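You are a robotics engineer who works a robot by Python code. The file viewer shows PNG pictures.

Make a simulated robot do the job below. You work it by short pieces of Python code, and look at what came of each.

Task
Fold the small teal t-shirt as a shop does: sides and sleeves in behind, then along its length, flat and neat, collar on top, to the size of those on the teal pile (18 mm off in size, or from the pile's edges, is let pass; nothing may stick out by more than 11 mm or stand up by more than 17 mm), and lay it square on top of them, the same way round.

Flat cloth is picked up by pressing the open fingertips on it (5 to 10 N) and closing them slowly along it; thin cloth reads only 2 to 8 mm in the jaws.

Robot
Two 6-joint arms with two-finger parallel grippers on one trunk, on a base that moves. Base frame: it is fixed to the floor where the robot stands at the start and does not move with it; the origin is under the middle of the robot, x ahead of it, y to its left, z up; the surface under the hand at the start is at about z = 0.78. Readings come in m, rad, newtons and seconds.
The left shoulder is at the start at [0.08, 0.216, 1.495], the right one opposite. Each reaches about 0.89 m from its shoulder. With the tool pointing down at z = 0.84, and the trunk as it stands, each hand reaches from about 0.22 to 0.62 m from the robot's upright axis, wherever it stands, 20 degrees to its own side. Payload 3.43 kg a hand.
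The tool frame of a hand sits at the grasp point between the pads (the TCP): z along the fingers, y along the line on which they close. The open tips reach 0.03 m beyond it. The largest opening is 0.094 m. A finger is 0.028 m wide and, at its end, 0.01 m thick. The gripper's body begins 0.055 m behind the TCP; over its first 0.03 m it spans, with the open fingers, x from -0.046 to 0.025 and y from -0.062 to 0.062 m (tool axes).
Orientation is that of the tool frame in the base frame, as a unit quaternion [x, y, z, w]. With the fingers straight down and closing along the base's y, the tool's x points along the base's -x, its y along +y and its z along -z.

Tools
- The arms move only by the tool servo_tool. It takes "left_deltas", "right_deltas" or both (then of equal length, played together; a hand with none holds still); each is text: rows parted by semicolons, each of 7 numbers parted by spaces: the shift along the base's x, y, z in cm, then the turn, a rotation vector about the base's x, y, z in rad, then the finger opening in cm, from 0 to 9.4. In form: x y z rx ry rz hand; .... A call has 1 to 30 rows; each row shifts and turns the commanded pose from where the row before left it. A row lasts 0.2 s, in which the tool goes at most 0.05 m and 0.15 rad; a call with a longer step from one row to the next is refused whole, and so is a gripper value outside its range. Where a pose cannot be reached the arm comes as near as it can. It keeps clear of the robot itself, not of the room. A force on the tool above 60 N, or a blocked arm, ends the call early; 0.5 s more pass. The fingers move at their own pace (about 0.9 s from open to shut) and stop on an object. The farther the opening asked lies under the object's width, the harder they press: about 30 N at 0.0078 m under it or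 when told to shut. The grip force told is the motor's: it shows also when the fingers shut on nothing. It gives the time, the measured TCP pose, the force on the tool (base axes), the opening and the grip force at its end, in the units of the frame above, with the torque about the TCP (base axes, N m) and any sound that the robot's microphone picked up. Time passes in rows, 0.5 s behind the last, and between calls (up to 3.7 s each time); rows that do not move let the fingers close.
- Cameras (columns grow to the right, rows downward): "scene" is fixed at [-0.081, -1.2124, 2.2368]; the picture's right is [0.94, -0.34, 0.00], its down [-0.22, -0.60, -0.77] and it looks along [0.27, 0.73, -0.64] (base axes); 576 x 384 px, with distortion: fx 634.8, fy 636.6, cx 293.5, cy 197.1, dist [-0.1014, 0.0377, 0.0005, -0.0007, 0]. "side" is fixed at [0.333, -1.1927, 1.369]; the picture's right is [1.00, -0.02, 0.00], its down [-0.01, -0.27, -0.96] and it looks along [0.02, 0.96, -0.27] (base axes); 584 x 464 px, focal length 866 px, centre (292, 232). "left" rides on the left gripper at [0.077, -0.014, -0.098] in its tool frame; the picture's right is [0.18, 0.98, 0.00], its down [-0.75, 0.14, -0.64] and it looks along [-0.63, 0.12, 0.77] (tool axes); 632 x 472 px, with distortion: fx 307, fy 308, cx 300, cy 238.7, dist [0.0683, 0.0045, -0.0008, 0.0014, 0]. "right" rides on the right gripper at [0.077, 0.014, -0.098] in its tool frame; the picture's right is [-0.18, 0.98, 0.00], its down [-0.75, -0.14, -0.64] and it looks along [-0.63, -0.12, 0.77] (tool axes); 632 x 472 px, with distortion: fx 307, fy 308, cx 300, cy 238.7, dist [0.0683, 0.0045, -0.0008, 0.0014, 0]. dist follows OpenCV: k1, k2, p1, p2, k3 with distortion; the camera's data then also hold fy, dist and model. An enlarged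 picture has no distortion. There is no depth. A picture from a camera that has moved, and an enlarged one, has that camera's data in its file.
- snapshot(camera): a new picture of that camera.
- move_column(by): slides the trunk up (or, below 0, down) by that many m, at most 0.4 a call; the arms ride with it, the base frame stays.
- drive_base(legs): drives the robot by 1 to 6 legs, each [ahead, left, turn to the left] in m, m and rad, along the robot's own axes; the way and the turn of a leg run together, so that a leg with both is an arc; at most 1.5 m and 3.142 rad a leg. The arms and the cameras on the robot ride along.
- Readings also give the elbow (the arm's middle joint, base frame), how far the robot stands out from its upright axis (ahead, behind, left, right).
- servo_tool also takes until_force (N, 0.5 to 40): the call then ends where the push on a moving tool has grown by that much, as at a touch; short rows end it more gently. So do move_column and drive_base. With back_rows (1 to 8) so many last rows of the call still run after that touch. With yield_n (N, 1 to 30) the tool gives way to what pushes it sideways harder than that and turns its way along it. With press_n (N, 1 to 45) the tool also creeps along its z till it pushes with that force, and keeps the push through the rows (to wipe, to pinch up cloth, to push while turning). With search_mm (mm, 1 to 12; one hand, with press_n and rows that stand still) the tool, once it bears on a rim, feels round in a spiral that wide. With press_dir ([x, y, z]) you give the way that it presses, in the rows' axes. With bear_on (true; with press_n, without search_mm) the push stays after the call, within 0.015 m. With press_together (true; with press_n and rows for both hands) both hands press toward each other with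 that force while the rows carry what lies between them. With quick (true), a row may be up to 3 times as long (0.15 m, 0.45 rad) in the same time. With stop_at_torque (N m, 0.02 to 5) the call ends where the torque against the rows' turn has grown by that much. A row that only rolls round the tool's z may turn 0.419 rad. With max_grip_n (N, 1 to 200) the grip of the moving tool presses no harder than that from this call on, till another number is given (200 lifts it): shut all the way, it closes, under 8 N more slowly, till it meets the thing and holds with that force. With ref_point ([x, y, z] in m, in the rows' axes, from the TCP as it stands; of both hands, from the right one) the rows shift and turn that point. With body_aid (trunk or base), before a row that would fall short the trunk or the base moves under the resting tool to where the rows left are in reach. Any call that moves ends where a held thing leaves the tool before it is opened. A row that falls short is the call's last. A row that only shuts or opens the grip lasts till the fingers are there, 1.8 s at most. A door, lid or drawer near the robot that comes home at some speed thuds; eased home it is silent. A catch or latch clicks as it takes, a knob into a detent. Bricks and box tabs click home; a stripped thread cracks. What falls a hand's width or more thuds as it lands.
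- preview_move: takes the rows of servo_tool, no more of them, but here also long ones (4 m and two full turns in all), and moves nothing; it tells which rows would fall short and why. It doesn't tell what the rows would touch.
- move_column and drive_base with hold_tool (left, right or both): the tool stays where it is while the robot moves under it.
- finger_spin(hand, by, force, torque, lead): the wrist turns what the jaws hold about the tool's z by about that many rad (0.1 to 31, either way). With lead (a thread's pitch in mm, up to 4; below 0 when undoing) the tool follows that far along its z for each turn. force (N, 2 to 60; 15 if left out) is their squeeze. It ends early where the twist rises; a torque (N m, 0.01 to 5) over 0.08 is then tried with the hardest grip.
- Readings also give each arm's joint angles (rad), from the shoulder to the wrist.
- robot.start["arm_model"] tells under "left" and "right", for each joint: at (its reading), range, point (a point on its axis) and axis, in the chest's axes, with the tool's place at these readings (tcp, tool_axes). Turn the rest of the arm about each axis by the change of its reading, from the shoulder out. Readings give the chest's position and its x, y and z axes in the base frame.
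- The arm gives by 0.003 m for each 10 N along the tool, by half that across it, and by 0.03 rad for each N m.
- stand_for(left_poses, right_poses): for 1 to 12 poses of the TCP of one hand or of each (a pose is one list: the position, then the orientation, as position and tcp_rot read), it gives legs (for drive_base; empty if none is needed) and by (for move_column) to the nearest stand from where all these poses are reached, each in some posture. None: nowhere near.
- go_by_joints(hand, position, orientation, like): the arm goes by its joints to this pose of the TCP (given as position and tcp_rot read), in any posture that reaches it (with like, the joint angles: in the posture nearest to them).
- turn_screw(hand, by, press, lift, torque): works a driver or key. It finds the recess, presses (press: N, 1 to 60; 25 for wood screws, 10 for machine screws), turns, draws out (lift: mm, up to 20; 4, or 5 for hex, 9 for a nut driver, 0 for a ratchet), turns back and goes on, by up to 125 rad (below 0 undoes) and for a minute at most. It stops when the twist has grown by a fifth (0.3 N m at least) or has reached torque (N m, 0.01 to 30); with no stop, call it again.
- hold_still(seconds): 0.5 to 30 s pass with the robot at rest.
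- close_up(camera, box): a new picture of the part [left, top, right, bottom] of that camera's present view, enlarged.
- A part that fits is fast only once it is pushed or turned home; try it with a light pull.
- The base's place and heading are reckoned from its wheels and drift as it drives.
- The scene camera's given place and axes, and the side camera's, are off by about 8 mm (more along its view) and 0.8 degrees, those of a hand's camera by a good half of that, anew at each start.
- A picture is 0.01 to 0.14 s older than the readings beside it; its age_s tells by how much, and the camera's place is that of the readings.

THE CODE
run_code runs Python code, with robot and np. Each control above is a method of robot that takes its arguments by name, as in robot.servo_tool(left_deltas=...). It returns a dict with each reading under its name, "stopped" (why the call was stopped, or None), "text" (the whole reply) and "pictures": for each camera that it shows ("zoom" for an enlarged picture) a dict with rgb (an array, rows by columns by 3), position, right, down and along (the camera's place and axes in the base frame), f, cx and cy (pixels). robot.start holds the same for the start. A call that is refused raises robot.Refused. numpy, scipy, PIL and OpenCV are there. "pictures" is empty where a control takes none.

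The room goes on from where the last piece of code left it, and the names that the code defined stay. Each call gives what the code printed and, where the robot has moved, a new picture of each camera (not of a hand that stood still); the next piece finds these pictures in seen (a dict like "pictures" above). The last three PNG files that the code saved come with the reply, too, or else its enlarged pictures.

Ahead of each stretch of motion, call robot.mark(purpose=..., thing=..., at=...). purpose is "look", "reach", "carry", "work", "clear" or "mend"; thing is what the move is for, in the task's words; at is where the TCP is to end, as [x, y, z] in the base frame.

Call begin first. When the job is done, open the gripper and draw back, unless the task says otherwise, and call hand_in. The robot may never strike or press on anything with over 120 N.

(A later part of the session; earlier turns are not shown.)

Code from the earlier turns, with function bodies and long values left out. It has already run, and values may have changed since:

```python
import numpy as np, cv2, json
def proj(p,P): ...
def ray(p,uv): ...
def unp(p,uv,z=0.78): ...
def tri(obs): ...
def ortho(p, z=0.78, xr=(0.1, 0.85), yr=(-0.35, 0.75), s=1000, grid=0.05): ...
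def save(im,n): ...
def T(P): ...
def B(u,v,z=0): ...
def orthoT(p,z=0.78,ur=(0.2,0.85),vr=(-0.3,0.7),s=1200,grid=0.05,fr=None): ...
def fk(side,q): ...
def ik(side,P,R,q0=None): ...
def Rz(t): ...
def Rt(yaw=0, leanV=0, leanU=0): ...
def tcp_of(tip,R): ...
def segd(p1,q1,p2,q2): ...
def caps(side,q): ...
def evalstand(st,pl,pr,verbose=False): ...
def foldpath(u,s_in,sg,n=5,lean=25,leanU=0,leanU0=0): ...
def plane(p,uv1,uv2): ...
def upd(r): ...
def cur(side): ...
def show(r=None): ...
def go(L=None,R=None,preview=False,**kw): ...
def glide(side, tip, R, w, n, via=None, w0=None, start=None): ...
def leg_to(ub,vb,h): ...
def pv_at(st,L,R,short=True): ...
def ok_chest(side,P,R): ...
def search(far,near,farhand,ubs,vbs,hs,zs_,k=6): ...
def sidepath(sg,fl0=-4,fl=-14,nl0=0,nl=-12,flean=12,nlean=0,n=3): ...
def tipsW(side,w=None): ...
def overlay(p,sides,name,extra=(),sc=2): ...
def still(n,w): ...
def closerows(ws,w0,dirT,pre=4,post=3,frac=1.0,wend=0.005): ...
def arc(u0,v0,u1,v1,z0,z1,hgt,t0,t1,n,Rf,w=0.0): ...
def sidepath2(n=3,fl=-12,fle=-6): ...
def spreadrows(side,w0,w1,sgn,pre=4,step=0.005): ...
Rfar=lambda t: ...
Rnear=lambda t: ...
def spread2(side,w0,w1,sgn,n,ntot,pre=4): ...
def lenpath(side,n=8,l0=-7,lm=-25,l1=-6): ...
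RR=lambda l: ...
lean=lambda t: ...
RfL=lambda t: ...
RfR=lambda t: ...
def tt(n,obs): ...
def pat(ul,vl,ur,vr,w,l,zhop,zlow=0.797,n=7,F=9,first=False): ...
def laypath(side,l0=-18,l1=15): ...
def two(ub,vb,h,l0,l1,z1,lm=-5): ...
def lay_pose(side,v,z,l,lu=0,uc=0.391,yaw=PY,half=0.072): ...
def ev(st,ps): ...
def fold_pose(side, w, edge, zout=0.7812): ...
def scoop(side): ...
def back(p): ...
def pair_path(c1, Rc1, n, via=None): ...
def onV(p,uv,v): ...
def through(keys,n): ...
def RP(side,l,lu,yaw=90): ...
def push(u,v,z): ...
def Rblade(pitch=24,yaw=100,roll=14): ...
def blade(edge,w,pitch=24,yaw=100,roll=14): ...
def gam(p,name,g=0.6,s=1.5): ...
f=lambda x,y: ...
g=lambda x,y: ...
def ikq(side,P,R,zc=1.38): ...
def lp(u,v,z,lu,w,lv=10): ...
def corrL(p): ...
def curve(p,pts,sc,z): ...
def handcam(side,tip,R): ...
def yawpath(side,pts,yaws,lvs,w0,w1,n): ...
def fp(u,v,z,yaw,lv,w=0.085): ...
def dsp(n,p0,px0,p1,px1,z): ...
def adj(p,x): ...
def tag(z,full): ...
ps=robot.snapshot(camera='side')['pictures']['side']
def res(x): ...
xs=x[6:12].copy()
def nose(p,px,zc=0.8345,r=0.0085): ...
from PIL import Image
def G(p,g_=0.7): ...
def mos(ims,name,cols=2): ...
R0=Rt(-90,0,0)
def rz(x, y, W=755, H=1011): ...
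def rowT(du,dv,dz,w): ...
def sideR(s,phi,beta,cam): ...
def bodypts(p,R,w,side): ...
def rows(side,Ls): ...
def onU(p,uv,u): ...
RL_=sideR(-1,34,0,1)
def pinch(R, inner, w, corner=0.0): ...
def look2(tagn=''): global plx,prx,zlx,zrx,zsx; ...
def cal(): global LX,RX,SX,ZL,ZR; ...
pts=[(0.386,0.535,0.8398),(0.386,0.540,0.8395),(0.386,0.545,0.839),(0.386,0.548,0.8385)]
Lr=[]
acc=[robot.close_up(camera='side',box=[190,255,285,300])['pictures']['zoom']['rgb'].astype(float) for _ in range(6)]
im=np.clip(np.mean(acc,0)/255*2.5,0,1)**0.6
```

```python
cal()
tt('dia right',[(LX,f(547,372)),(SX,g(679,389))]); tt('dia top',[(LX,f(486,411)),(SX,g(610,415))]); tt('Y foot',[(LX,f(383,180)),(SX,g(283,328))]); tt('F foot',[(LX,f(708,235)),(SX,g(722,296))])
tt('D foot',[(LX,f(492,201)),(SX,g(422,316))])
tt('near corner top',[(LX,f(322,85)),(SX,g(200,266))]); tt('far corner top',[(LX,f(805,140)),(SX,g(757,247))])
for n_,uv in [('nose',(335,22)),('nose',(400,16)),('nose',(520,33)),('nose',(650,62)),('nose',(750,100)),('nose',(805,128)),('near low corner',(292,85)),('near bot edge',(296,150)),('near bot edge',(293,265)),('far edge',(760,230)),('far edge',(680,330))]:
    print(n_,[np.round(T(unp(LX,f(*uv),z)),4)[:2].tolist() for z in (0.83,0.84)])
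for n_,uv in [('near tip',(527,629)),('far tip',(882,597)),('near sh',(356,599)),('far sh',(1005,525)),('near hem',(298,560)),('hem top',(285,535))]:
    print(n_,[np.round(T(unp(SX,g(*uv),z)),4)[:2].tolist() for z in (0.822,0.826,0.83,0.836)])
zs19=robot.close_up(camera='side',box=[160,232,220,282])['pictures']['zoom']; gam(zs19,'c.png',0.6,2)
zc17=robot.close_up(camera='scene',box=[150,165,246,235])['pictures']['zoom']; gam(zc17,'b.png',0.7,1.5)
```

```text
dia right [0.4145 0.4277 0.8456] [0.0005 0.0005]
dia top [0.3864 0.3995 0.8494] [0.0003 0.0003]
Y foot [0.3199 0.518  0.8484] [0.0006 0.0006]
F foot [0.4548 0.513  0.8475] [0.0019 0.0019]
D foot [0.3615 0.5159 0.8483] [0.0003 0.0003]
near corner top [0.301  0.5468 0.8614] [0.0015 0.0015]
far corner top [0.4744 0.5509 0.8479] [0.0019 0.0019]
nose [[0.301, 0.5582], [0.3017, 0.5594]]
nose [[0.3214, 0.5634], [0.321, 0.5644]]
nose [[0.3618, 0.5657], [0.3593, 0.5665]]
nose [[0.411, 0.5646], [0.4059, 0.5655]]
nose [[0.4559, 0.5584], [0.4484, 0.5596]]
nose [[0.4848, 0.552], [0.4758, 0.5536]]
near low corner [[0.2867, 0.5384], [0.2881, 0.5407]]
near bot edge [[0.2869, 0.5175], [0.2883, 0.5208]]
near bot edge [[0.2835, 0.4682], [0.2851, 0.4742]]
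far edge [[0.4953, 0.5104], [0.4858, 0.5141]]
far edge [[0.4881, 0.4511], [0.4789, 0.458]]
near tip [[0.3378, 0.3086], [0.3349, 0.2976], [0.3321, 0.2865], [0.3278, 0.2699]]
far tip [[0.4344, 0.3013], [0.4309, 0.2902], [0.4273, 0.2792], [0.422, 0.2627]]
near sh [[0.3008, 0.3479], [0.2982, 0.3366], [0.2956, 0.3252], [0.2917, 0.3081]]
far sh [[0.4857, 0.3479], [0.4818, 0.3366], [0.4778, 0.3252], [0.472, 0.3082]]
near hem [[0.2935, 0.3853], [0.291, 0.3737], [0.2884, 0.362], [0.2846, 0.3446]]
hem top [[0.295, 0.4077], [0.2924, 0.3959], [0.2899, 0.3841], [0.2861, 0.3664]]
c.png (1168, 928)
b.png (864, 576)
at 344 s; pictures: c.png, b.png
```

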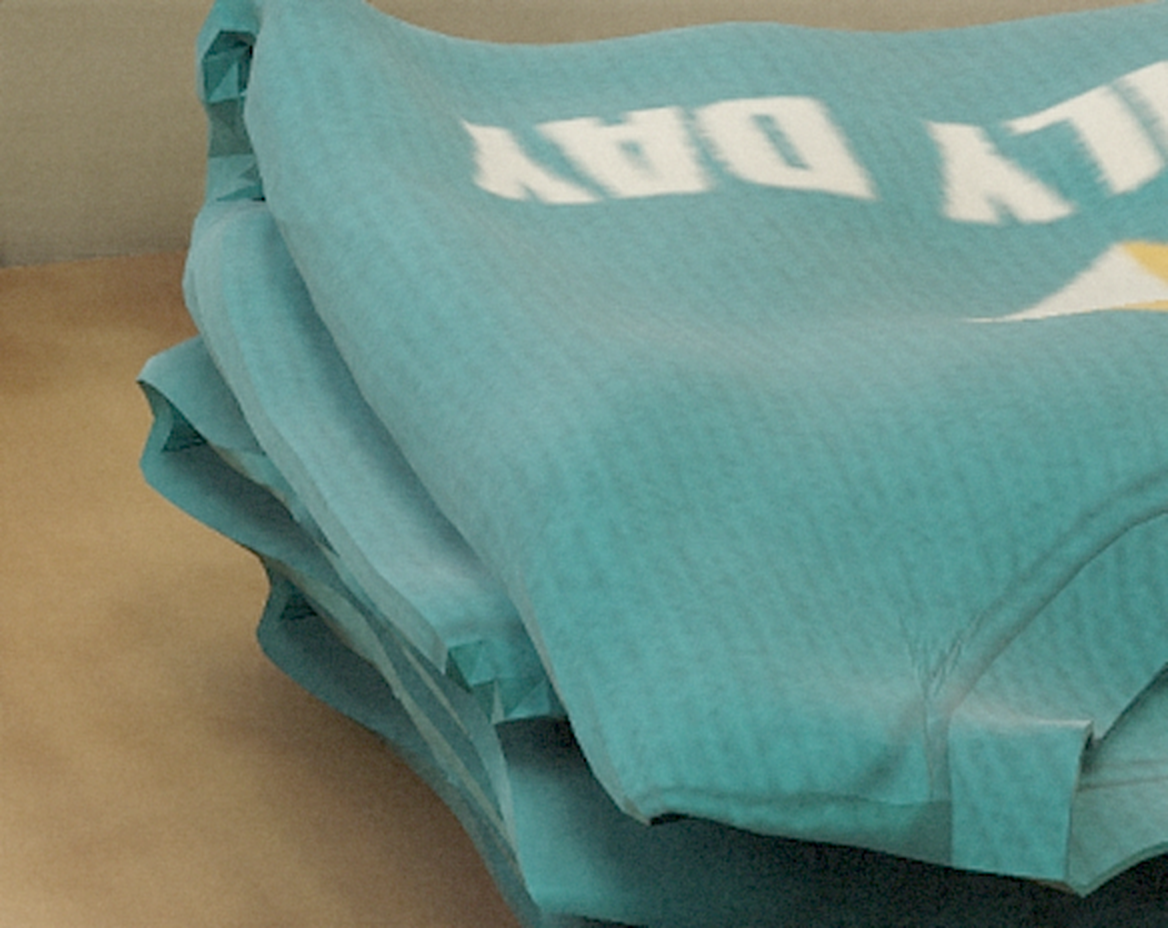

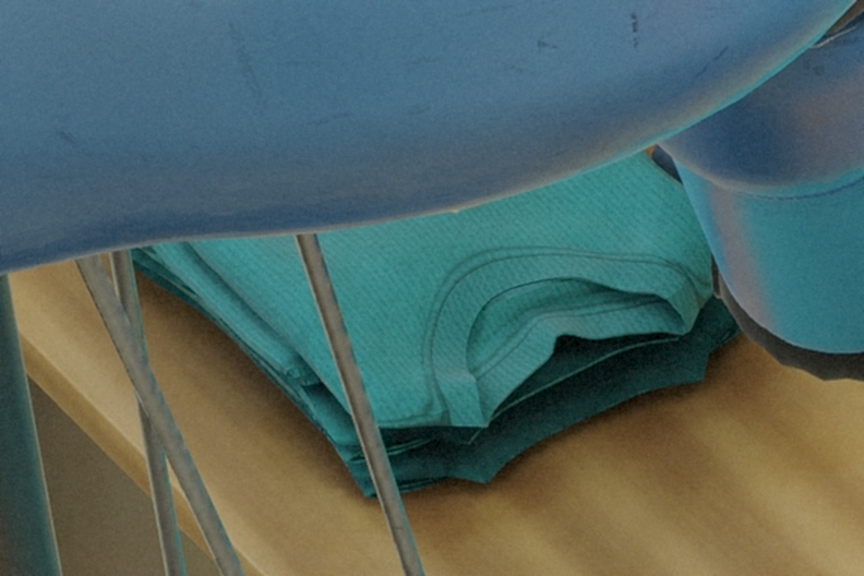

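```python
S19=adj(tag(zs19,ps),xs)
for uv in [(500,570),(445,660),(400,610),(330,520),(430,490),(565,715),(497,722)]:
    print(uv,[np.round(onV(S19,g(*uv),v),4).tolist() for v in (0.365,0.385,0.405,0.43)])
robot.mark(purpose='mend',thing='small teal t-shirt',at=list(B(*pinch(RL_,(0.299,0.386,0.8305),0.026)[0])))
pL=pinch(RL_,(0.2865,0.386,0.847),0.0268); tipL=pL[0]+0.03*RL_[:,2]
Lr=glide('left',tipL,RL_,0.0268,8,via=[np.array([0.285,0.44,0.892]),np.array([0.262,0.392,0.868])],w0=0.05)
for p_,R_,w_ in Lr:
    b_,t_=bodypts(p_,R_,w_,'left'); print(np.round(t_[[1,3]].mean(0),3),np.round(t_[[0,2]].mean(0),3))
r_=go(Lr,None,preview=True)
if 'short' not in r_['text']:
    r=go(Lr,None); look2()
```

```text
(500, 570) [[0.2889, 0.365, 0.8455], [0.2933, 0.385, 0.8388], [0.2977, 0.405, 0.8322], [0.3031, 0.43, 0.8238]]
(445, 660) [[0.2826, 0.365, 0.8362], [0.2869, 0.385, 0.8294], [0.2912, 0.405, 0.8226], [0.2966, 0.43, 0.8141]]
(400, 610) [[0.278, 0.365, 0.8423], [0.2822, 0.385, 0.8356], [0.2865, 0.405, 0.8289], [0.2917, 0.43, 0.8205]]
(330, 520) [[0.2709, 0.365, 0.8531], [0.275, 0.385, 0.8465], [0.2792, 0.405, 0.8399], [0.2843, 0.43, 0.8317]]
(430, 490) [[0.2817, 0.365, 0.8552], [0.286, 0.385, 0.8487], [0.2903, 0.405, 0.8421], [0.2956, 0.43, 0.8339]]
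(565, 715) [[0.2954, 0.365, 0.8285], [0.2998, 0.385, 0.8216], [0.3043, 0.405, 0.8148], [0.3098, 0.43, 0.8062]]
(497, 722) [[0.288, 0.365, 0.8286], [0.2924, 0.385, 0.8217], [0.2967, 0.405, 0.8148], [0.3021, 0.43, 0.8062]]
[0.362 0.493 0.904] [0.294 0.493 0.894]
[0.343 0.47  0.901] [0.279 0.47  0.888]
[0.325 0.446 0.895] [0.265 0.446 0.879]
[0.31  0.424 0.888] [0.255 0.424 0.868]
[0.299 0.406 0.878] [0.249 0.406 0.856]
[0.294 0.395 0.868] [0.249 0.395 0.844]
[0.294 0.388 0.859] [0.252 0.388 0.834]
[0.295 0.386 0.853] [0.256 0.386 0.826]
every row is in reach
stopped: None
left tip [0.2758 0.3859 0.8393] z [ 0.561  0.005 -0.828] y [ 0.828 -0.004  0.561] F [-0.  -0.3  0.4] w 0.0256 g 0.0
right tip [0.4821 0.3716 0.8348] z [-0.317  0.372 -0.872] y [-0.94  -0.003  0.341] F [ 0.1 -0.9  0.2] w 0.002 g 17.8
base [0.0181, 0.0496, 0.852] chest [0.019, 0.0537, 1.3807] t 346.8
a.png (948, 708)
b.png (948, 708)
c.png (1168, 928)
at 347 s; pictures: scene, left, side, a.png, b.png, c.png
```

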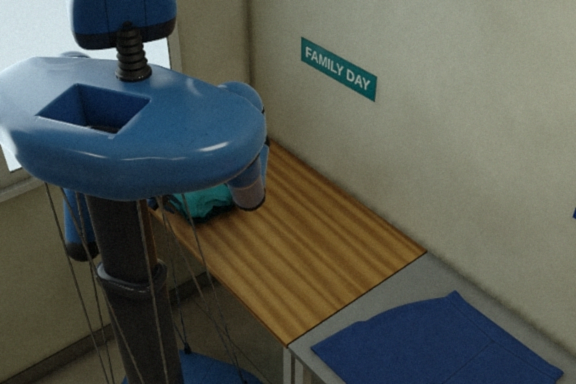

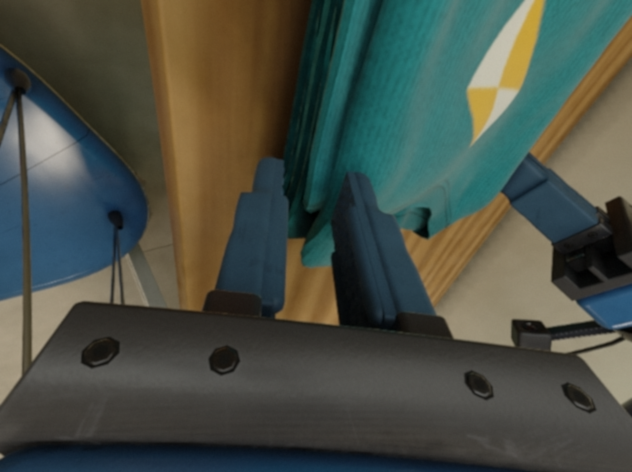

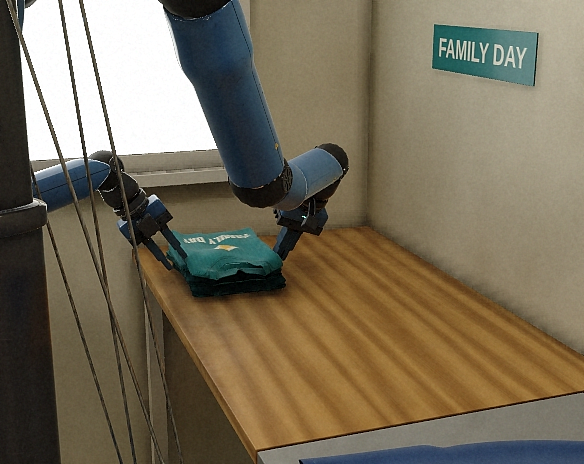

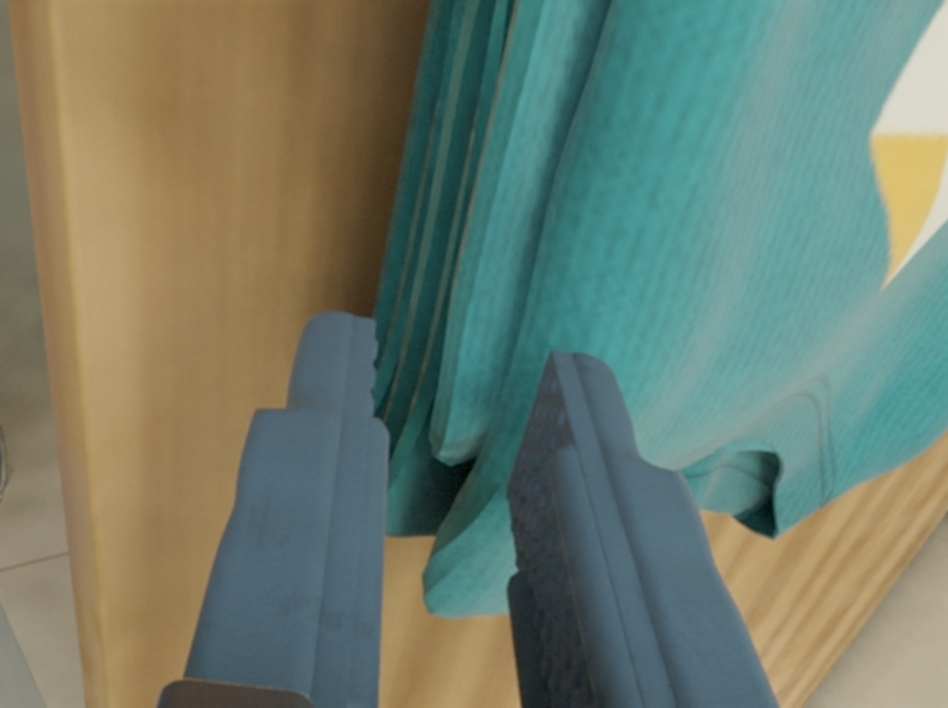

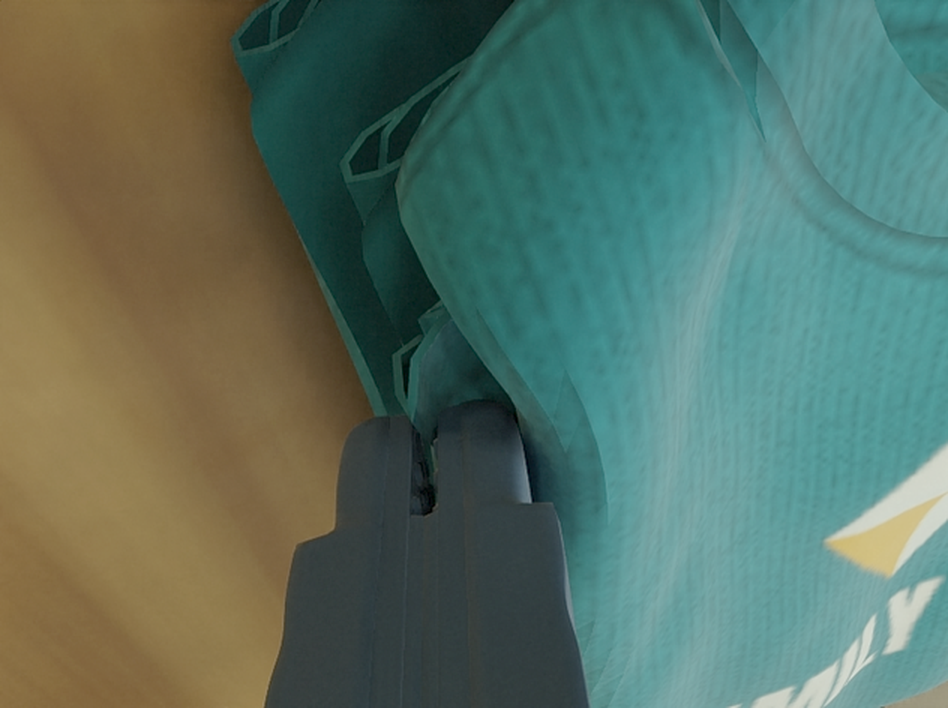

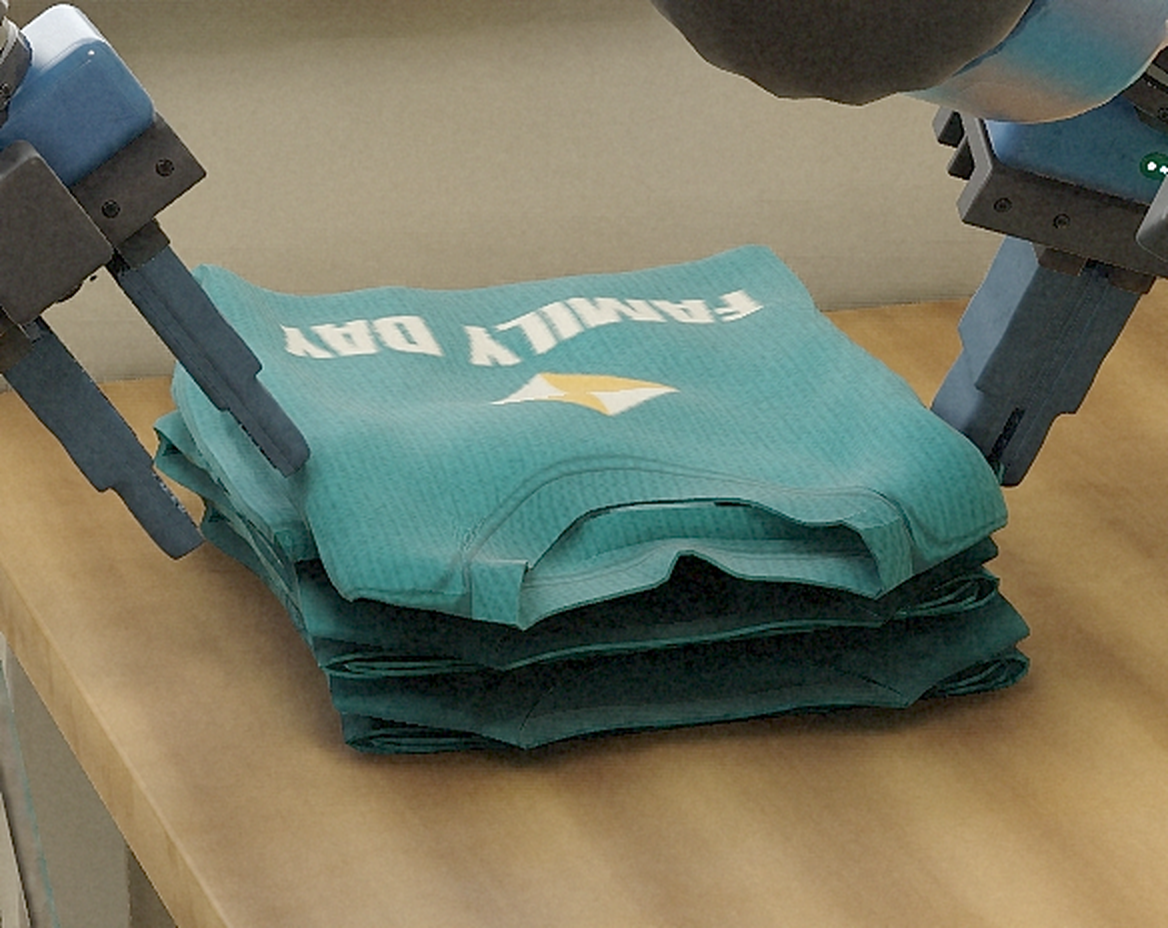

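```python
Lr=[pinch(RL_,p_,0.0256) for p_ in [(0.2855,0.386,0.843),(0.286,0.386,0.8402),(0.290,0.386,0.839),(0.295,0.386,0.838),(0.2985,0.386,0.8355),(0.2995,0.386,0.8325),(0.2995,0.386,0.8305)]]
r=go(Lr,None); look2()
```

```text
stopped: None
left tip [0.2886 0.3859 0.8239] z [ 0.557 -0.    -0.831] y [0.831 0.001 0.557] F [-0.8 -1.   1.7] w 0.0256 g 0.1
right tip [0.4821 0.3716 0.8348] z [-0.317  0.372 -0.872] y [-0.94  -0.003  0.341] F [ 0.2 -1.   0.3] w 0.002 g 18.9
base [0.0181, 0.0496, 0.852] chest [0.019, 0.0536, 1.3807] t 348.5
a.png (948, 708)
b.png (948, 708)
c.png (1168, 928)
at 349 s; pictures: scene, left, side, a.png, b.png, c.png
```

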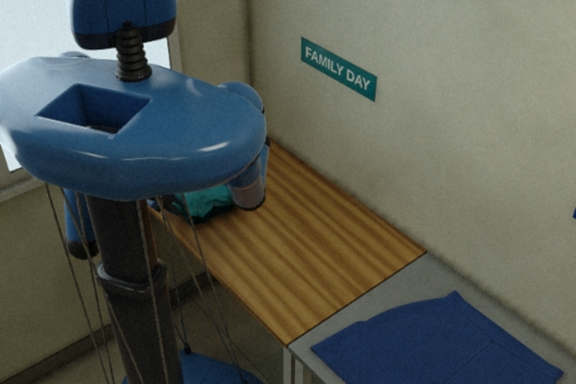

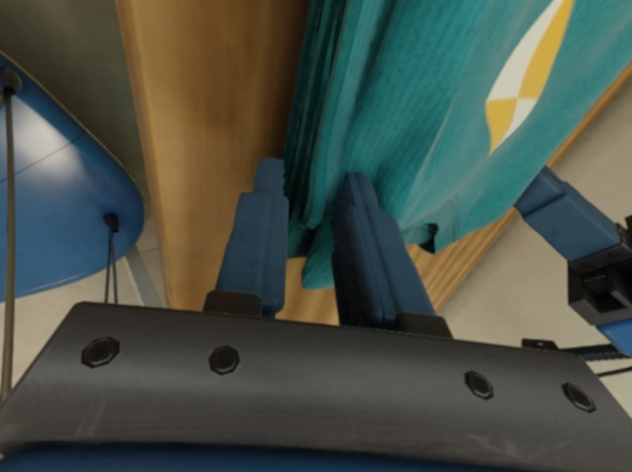

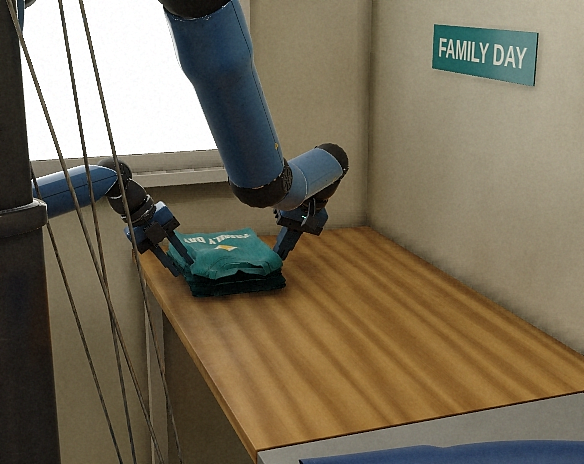

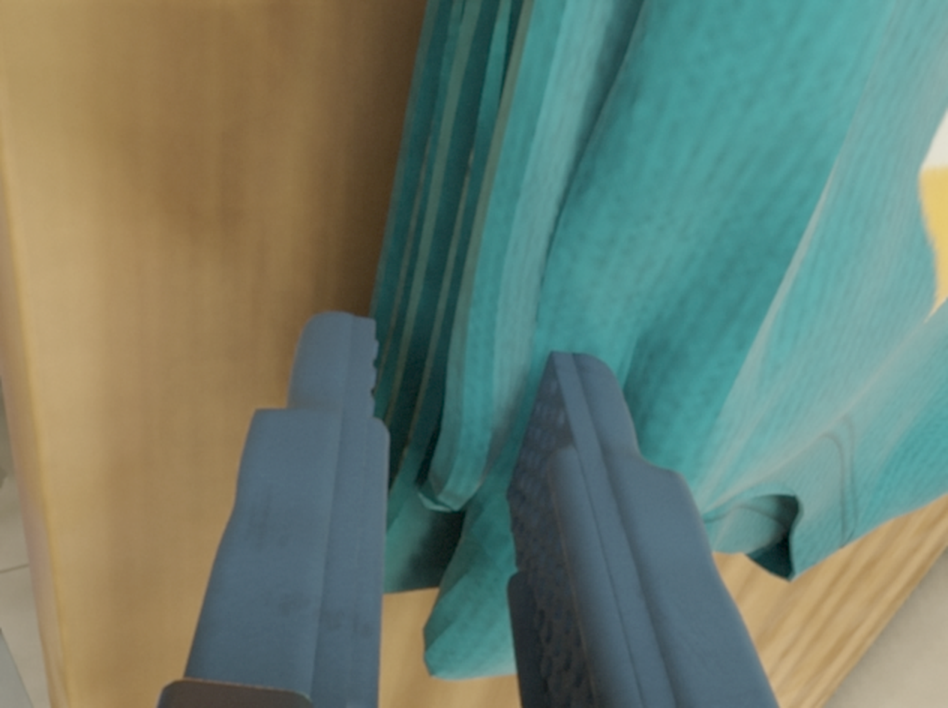

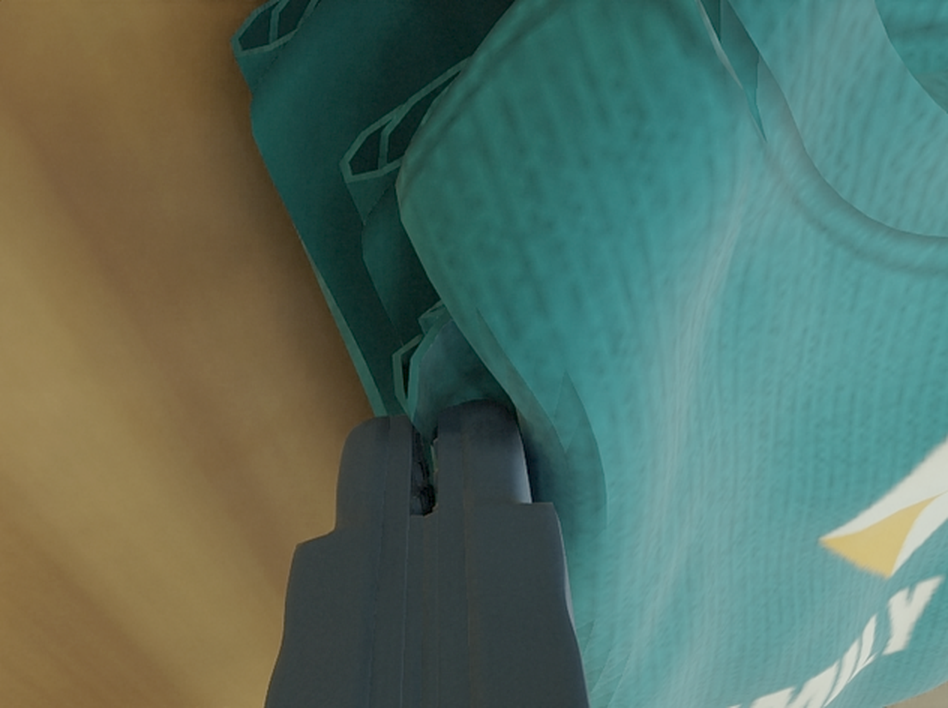

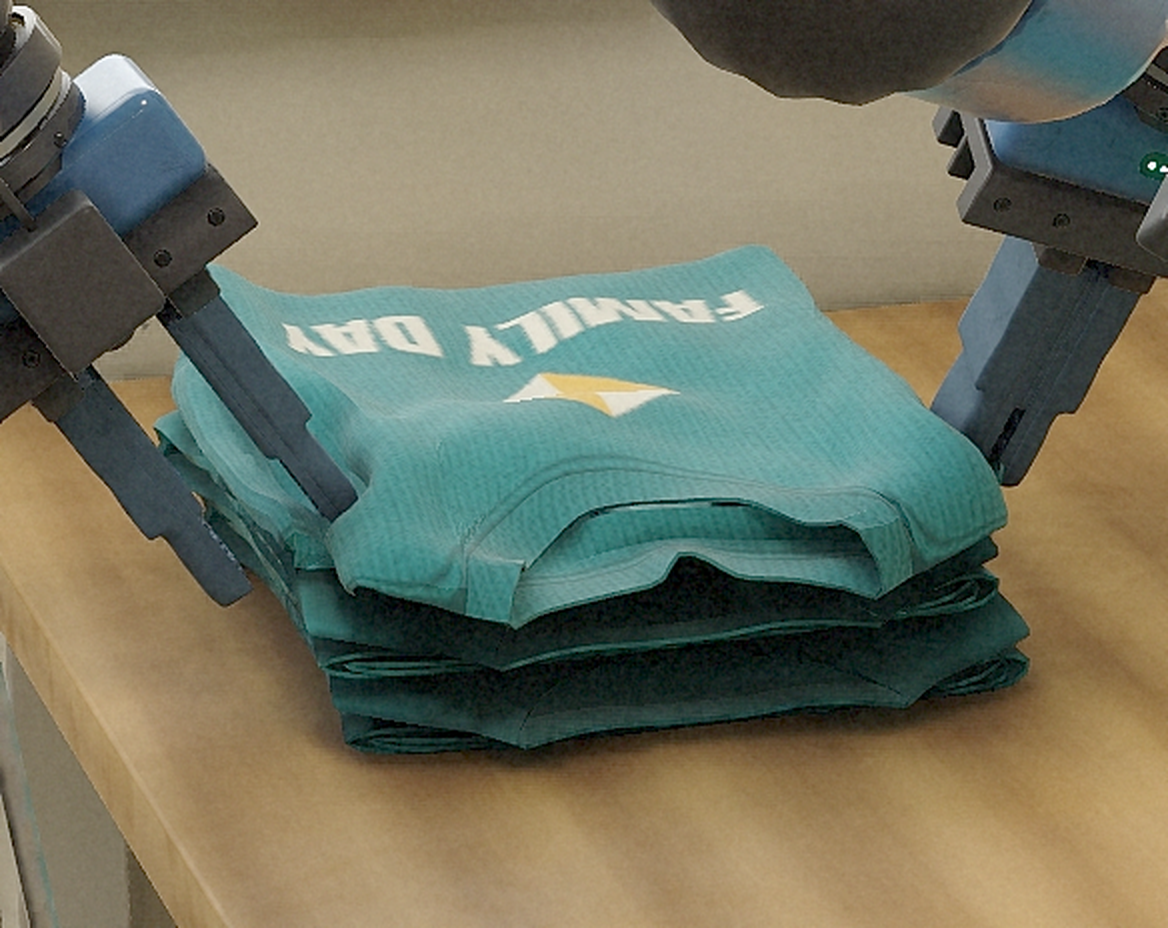

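```python
wg=[0.0256,0.0225,0.019,0.0155,0.012,0.008,0.005,0.004,0.003,0.003]
wc=[0.022,0.0185,0.015,0.012,0.0,0.0,0.0,0.0,0.0,0.0]
inn=[(0.2995,0.8312),(0.2995,0.8312),(0.2993,0.8312),(0.299,0.8313),(0.2987,0.8314),(0.2983,0.8315),(0.298,0.8316),(0.2978,0.8317),(0.2975,0.832),(0.297,0.8345)]
Lr=[]
for (u_,z_),w1,w2 in zip(inn,wg,wc):
    p_=pinch(RL_,(u_,0.386,z_),w1); Lr.append((p_[0],p_[1],w2))
r=go(Lr,None); look2()
```

```text
stopped: None
left tip [0.2957 0.3859 0.8336] z [ 0.558 -0.003 -0.83 ] y [0.83  0.004 0.558] F [-0.3  1.2  0.7] w 0.0024 g 18.3
right tip [0.4824 0.3715 0.8349] z [-0.314  0.372 -0.874] y [-0.941 -0.     0.338] F [ 0.9 -1.1  0.5] w 0.002 g 18.1
base [0.0181, 0.0496, 0.852] chest [0.0191, 0.0536, 1.3807] t 350.8
a.png (948, 708)
b.png (948, 708)
c.png (1168, 928)
at 351 s; pictures: scene, left, side, a.png, b.png, c.png
```

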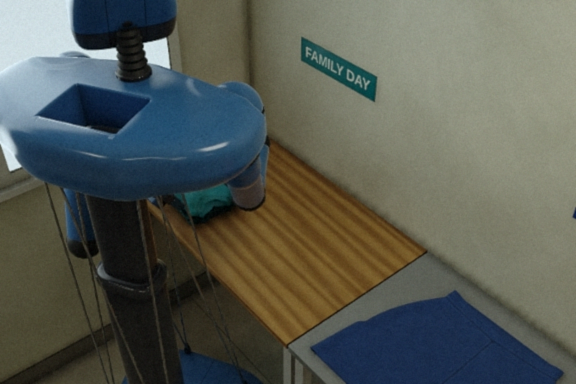

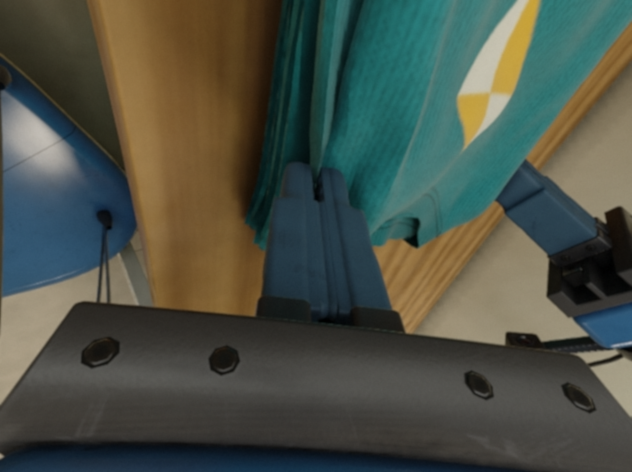

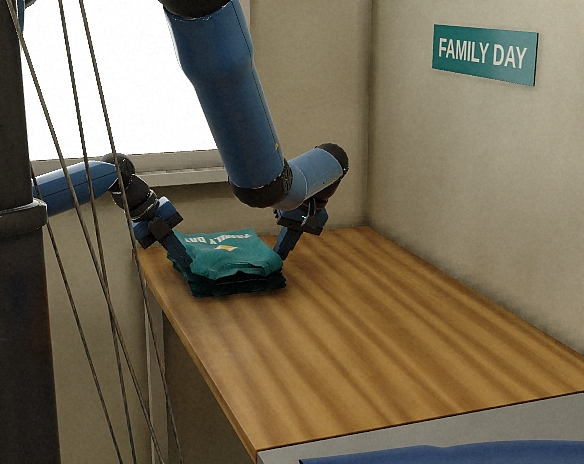

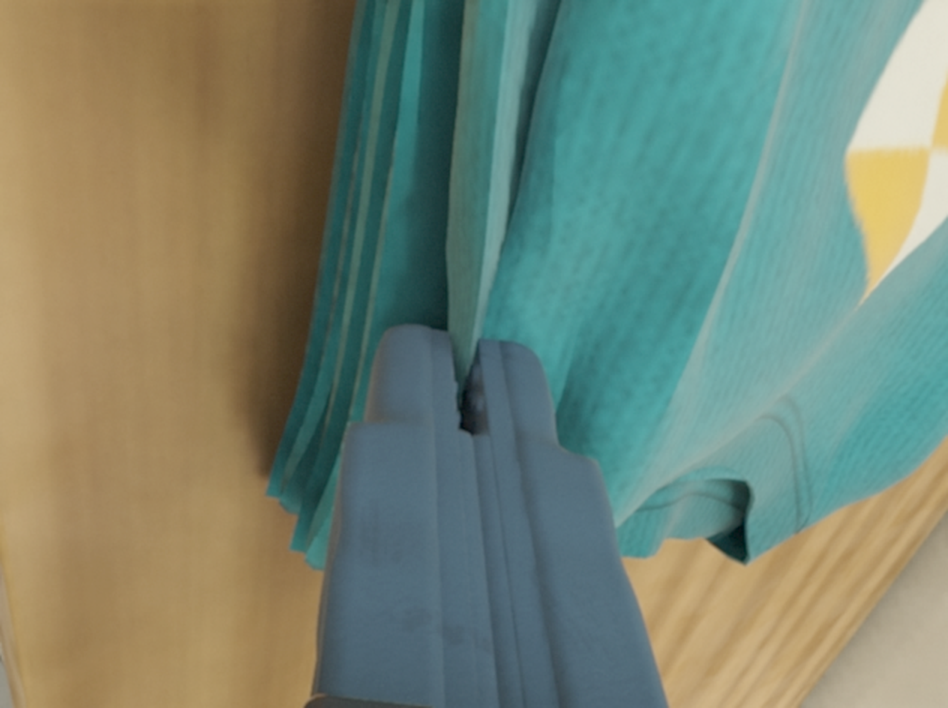

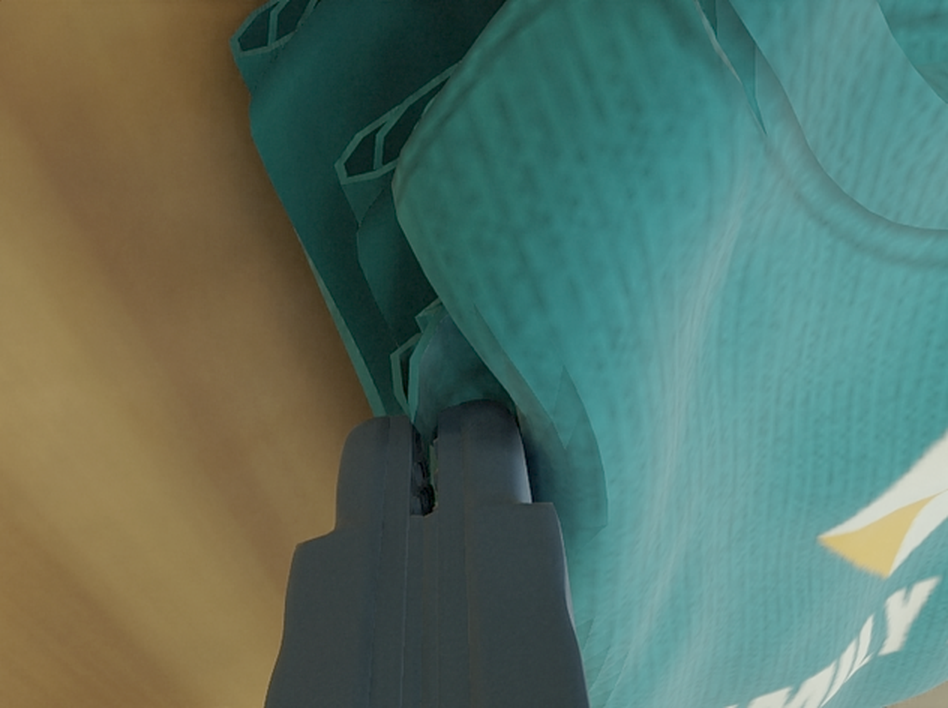

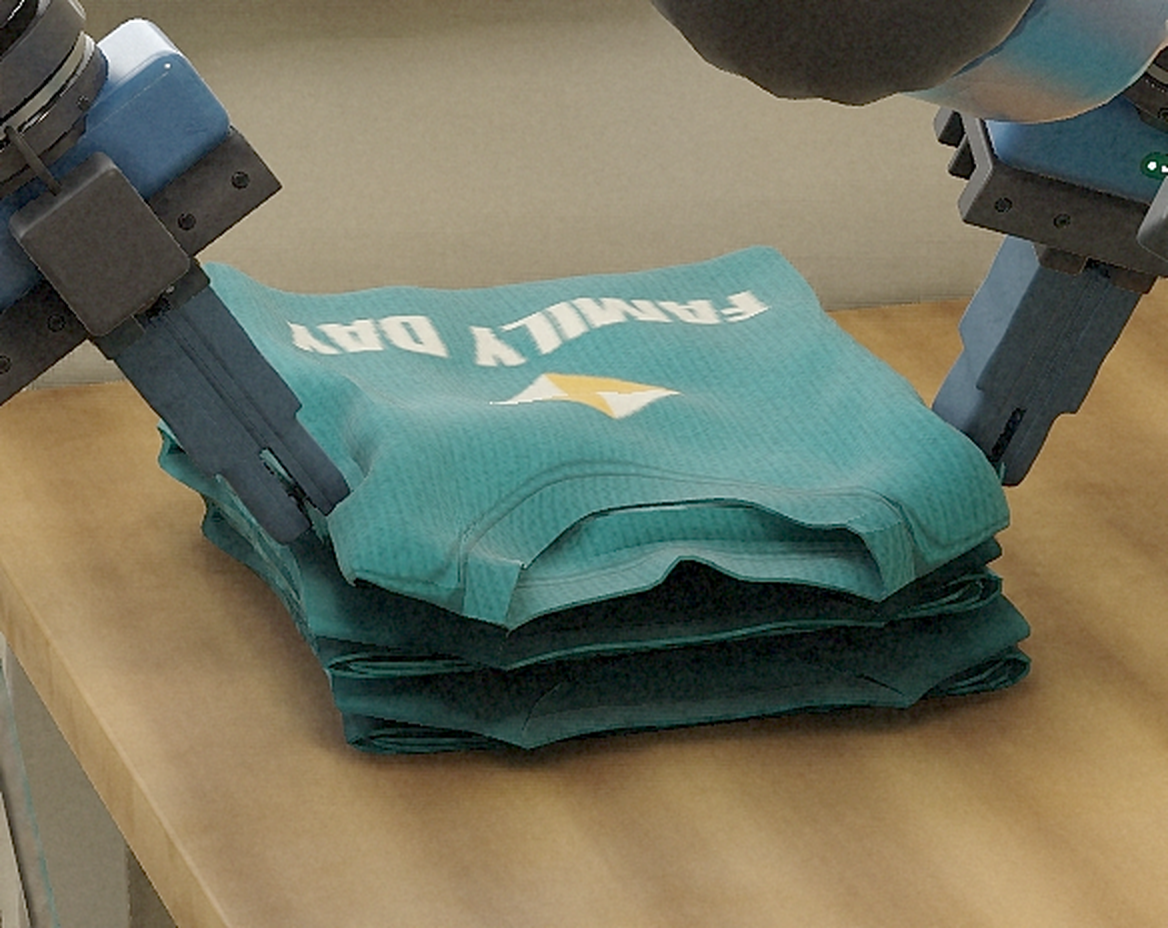

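```python
robot.mark(purpose='mend',thing='small teal t-shirt',at=list(B(0.273,0.354,0.858)))
pL0,RL0=cur('left'); pR0,RR0=cur('right')
sp=[0.3,0.6,0.85,1,1]; ss=[0.08,0.3,0.6,0.88,1.0]
Lr=[(pL0+np.array([-0.0055*a_,-0.020*s_,0.0]),RL0,0.0) for a_,s_ in zip(sp,ss)]
Rr=[(pR0+np.array([0.0045*a_,-0.013*s_,0.001*a_]),RR0,0.0) for a_,s_ in zip(sp,ss)]
r=go(Lr,Rr); look2()
```

```text
stopped: None
left tip [0.2898 0.3664 0.8331] z [ 0.558 -0.003 -0.83 ] y [0.83  0.004 0.558] F [-0.8  1.   0.5] w 0.0024 g 18.3
right tip [0.4867 0.3589 0.8352] z [-0.317  0.372 -0.872] y [-0.94  -0.003  0.341] F [ 0.5 -0.1  0.5] w 0.002 g 18.5
base [0.0181, 0.0496, 0.852] chest [0.0189, 0.0537, 1.3807] t 352.1
a.png (948, 708)
b.png (948, 708)
c.png (1168, 928)
at 352 s; pictures: scene, right, left, side, a.png, b.png, c.png
```

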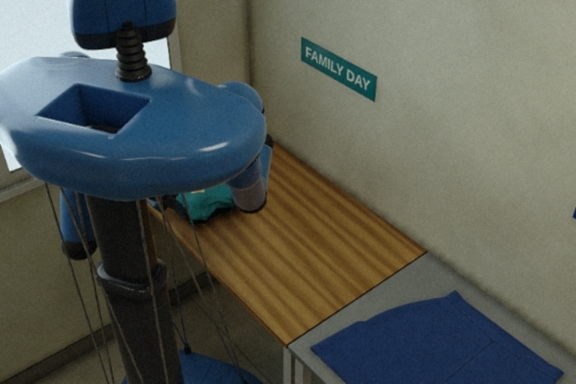

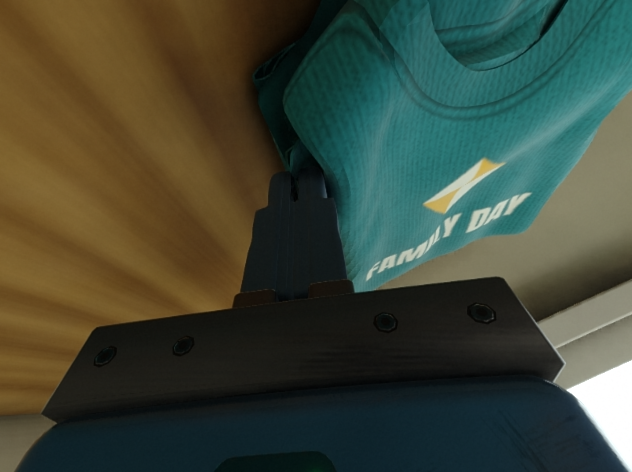

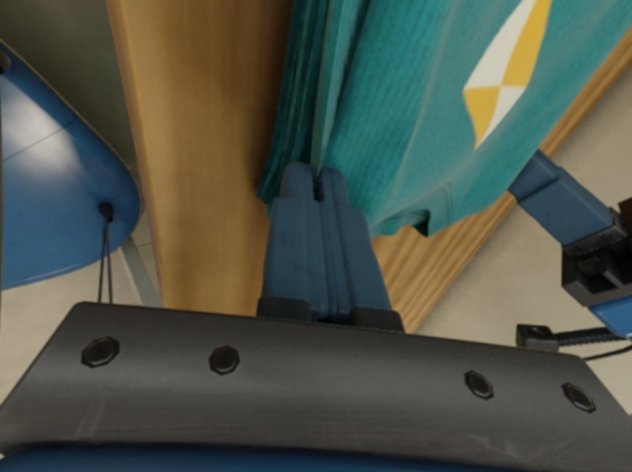

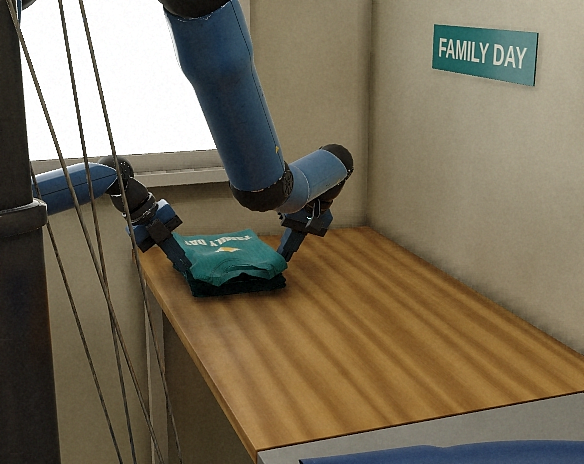

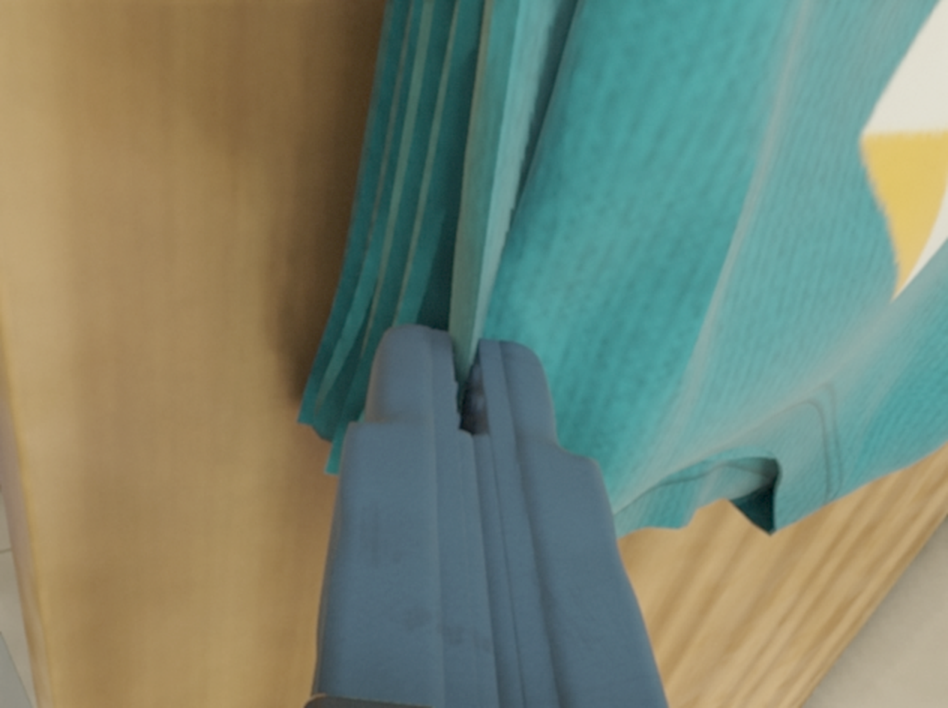

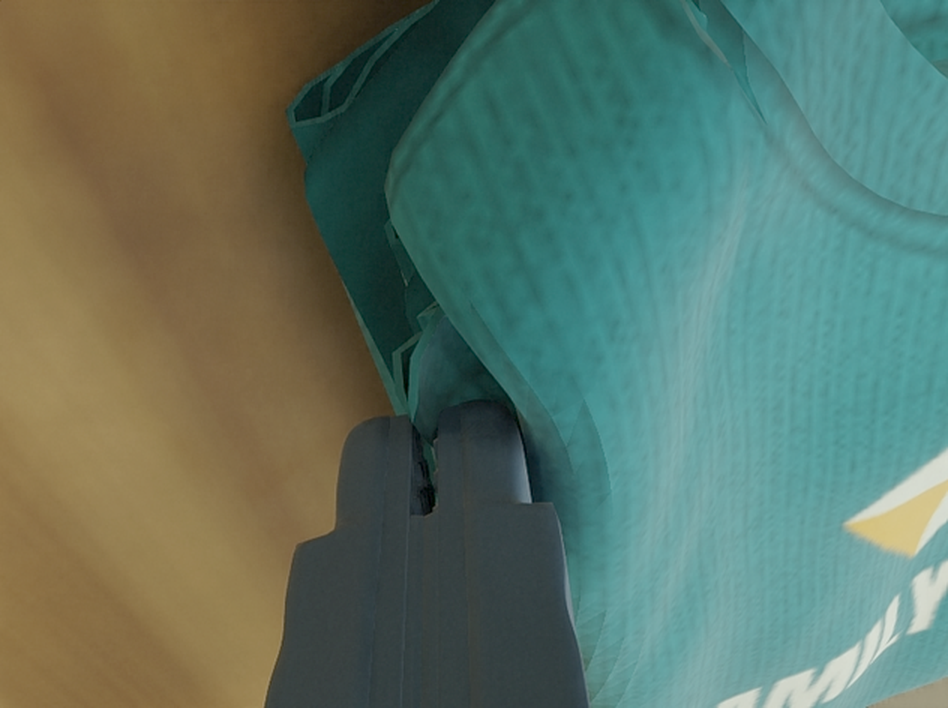

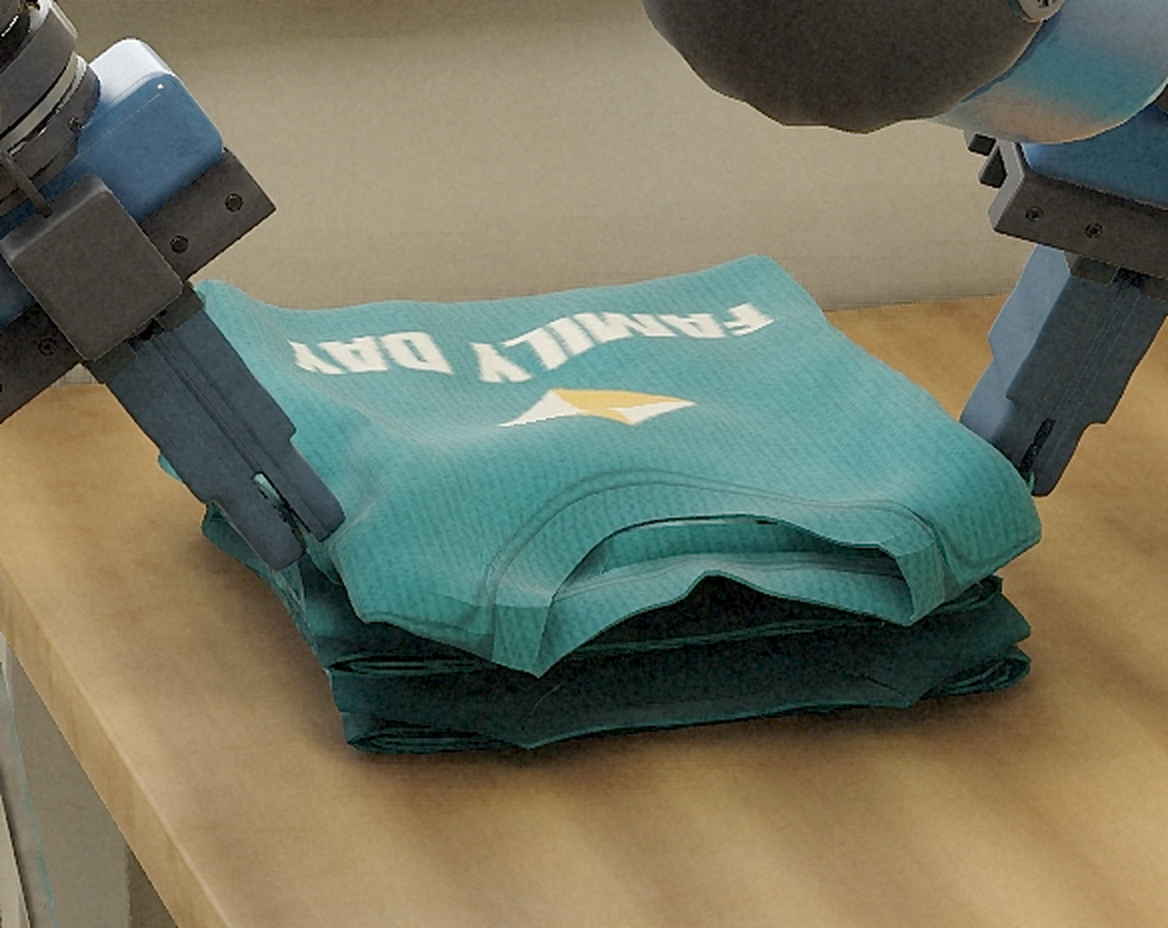

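```python
cal()
tt('dia right',[(SX,g(696,403)),(ZR,f(843,523))]); tt('dia left',[(SX,g(497,426)),(RX,(503,165))])
pL0,RL0=cur('left'); pR0,RR0=cur('right')
sp=[0.3,0.65,0.9,1]; ss=[0.2,0.55,0.87,1.0]
Lr=[(pL0+np.array([-0.003*a_,-0.012*s_,0.0]),RL0,0.0) for a_,s_ in zip(sp,ss)]
Rr=[(pR0+np.array([0.0035*a_,-0.009*s_,0.0]),RR0,0.0) for a_,s_ in zip(sp,ss)]
r=go(Lr,Rr); look2(); gam(prx,'b.png',0.7,1.5)
```

```text
dia right [0.4151 0.4099 0.8458] [0.0011 0.0011]
dia left [0.3575 0.4121 0.8449] [0.0007 0.0007]
stopped: None
left tip [0.2872 0.3543 0.8337] z [ 0.561 -0.004 -0.828] y [0.828 0.003 0.561] F [-0.3 -0.3  1.8] w 0.0024 g 18.1
right tip [0.4898 0.35   0.8354] z [-0.317  0.372 -0.872] y [-0.94  -0.003  0.341] F [ 0.7 -1.4  0. ] w 0.002 g 18.9
base [0.0181, 0.0496, 0.852] chest [0.019, 0.0537, 1.3807] t 353.4
a.png (948, 708)
b.png (948, 708)
c.png (1168, 928)
b.png (948, 708)
at 353 s; pictures: scene, right, left, side, a.png, c.png, b.png
```

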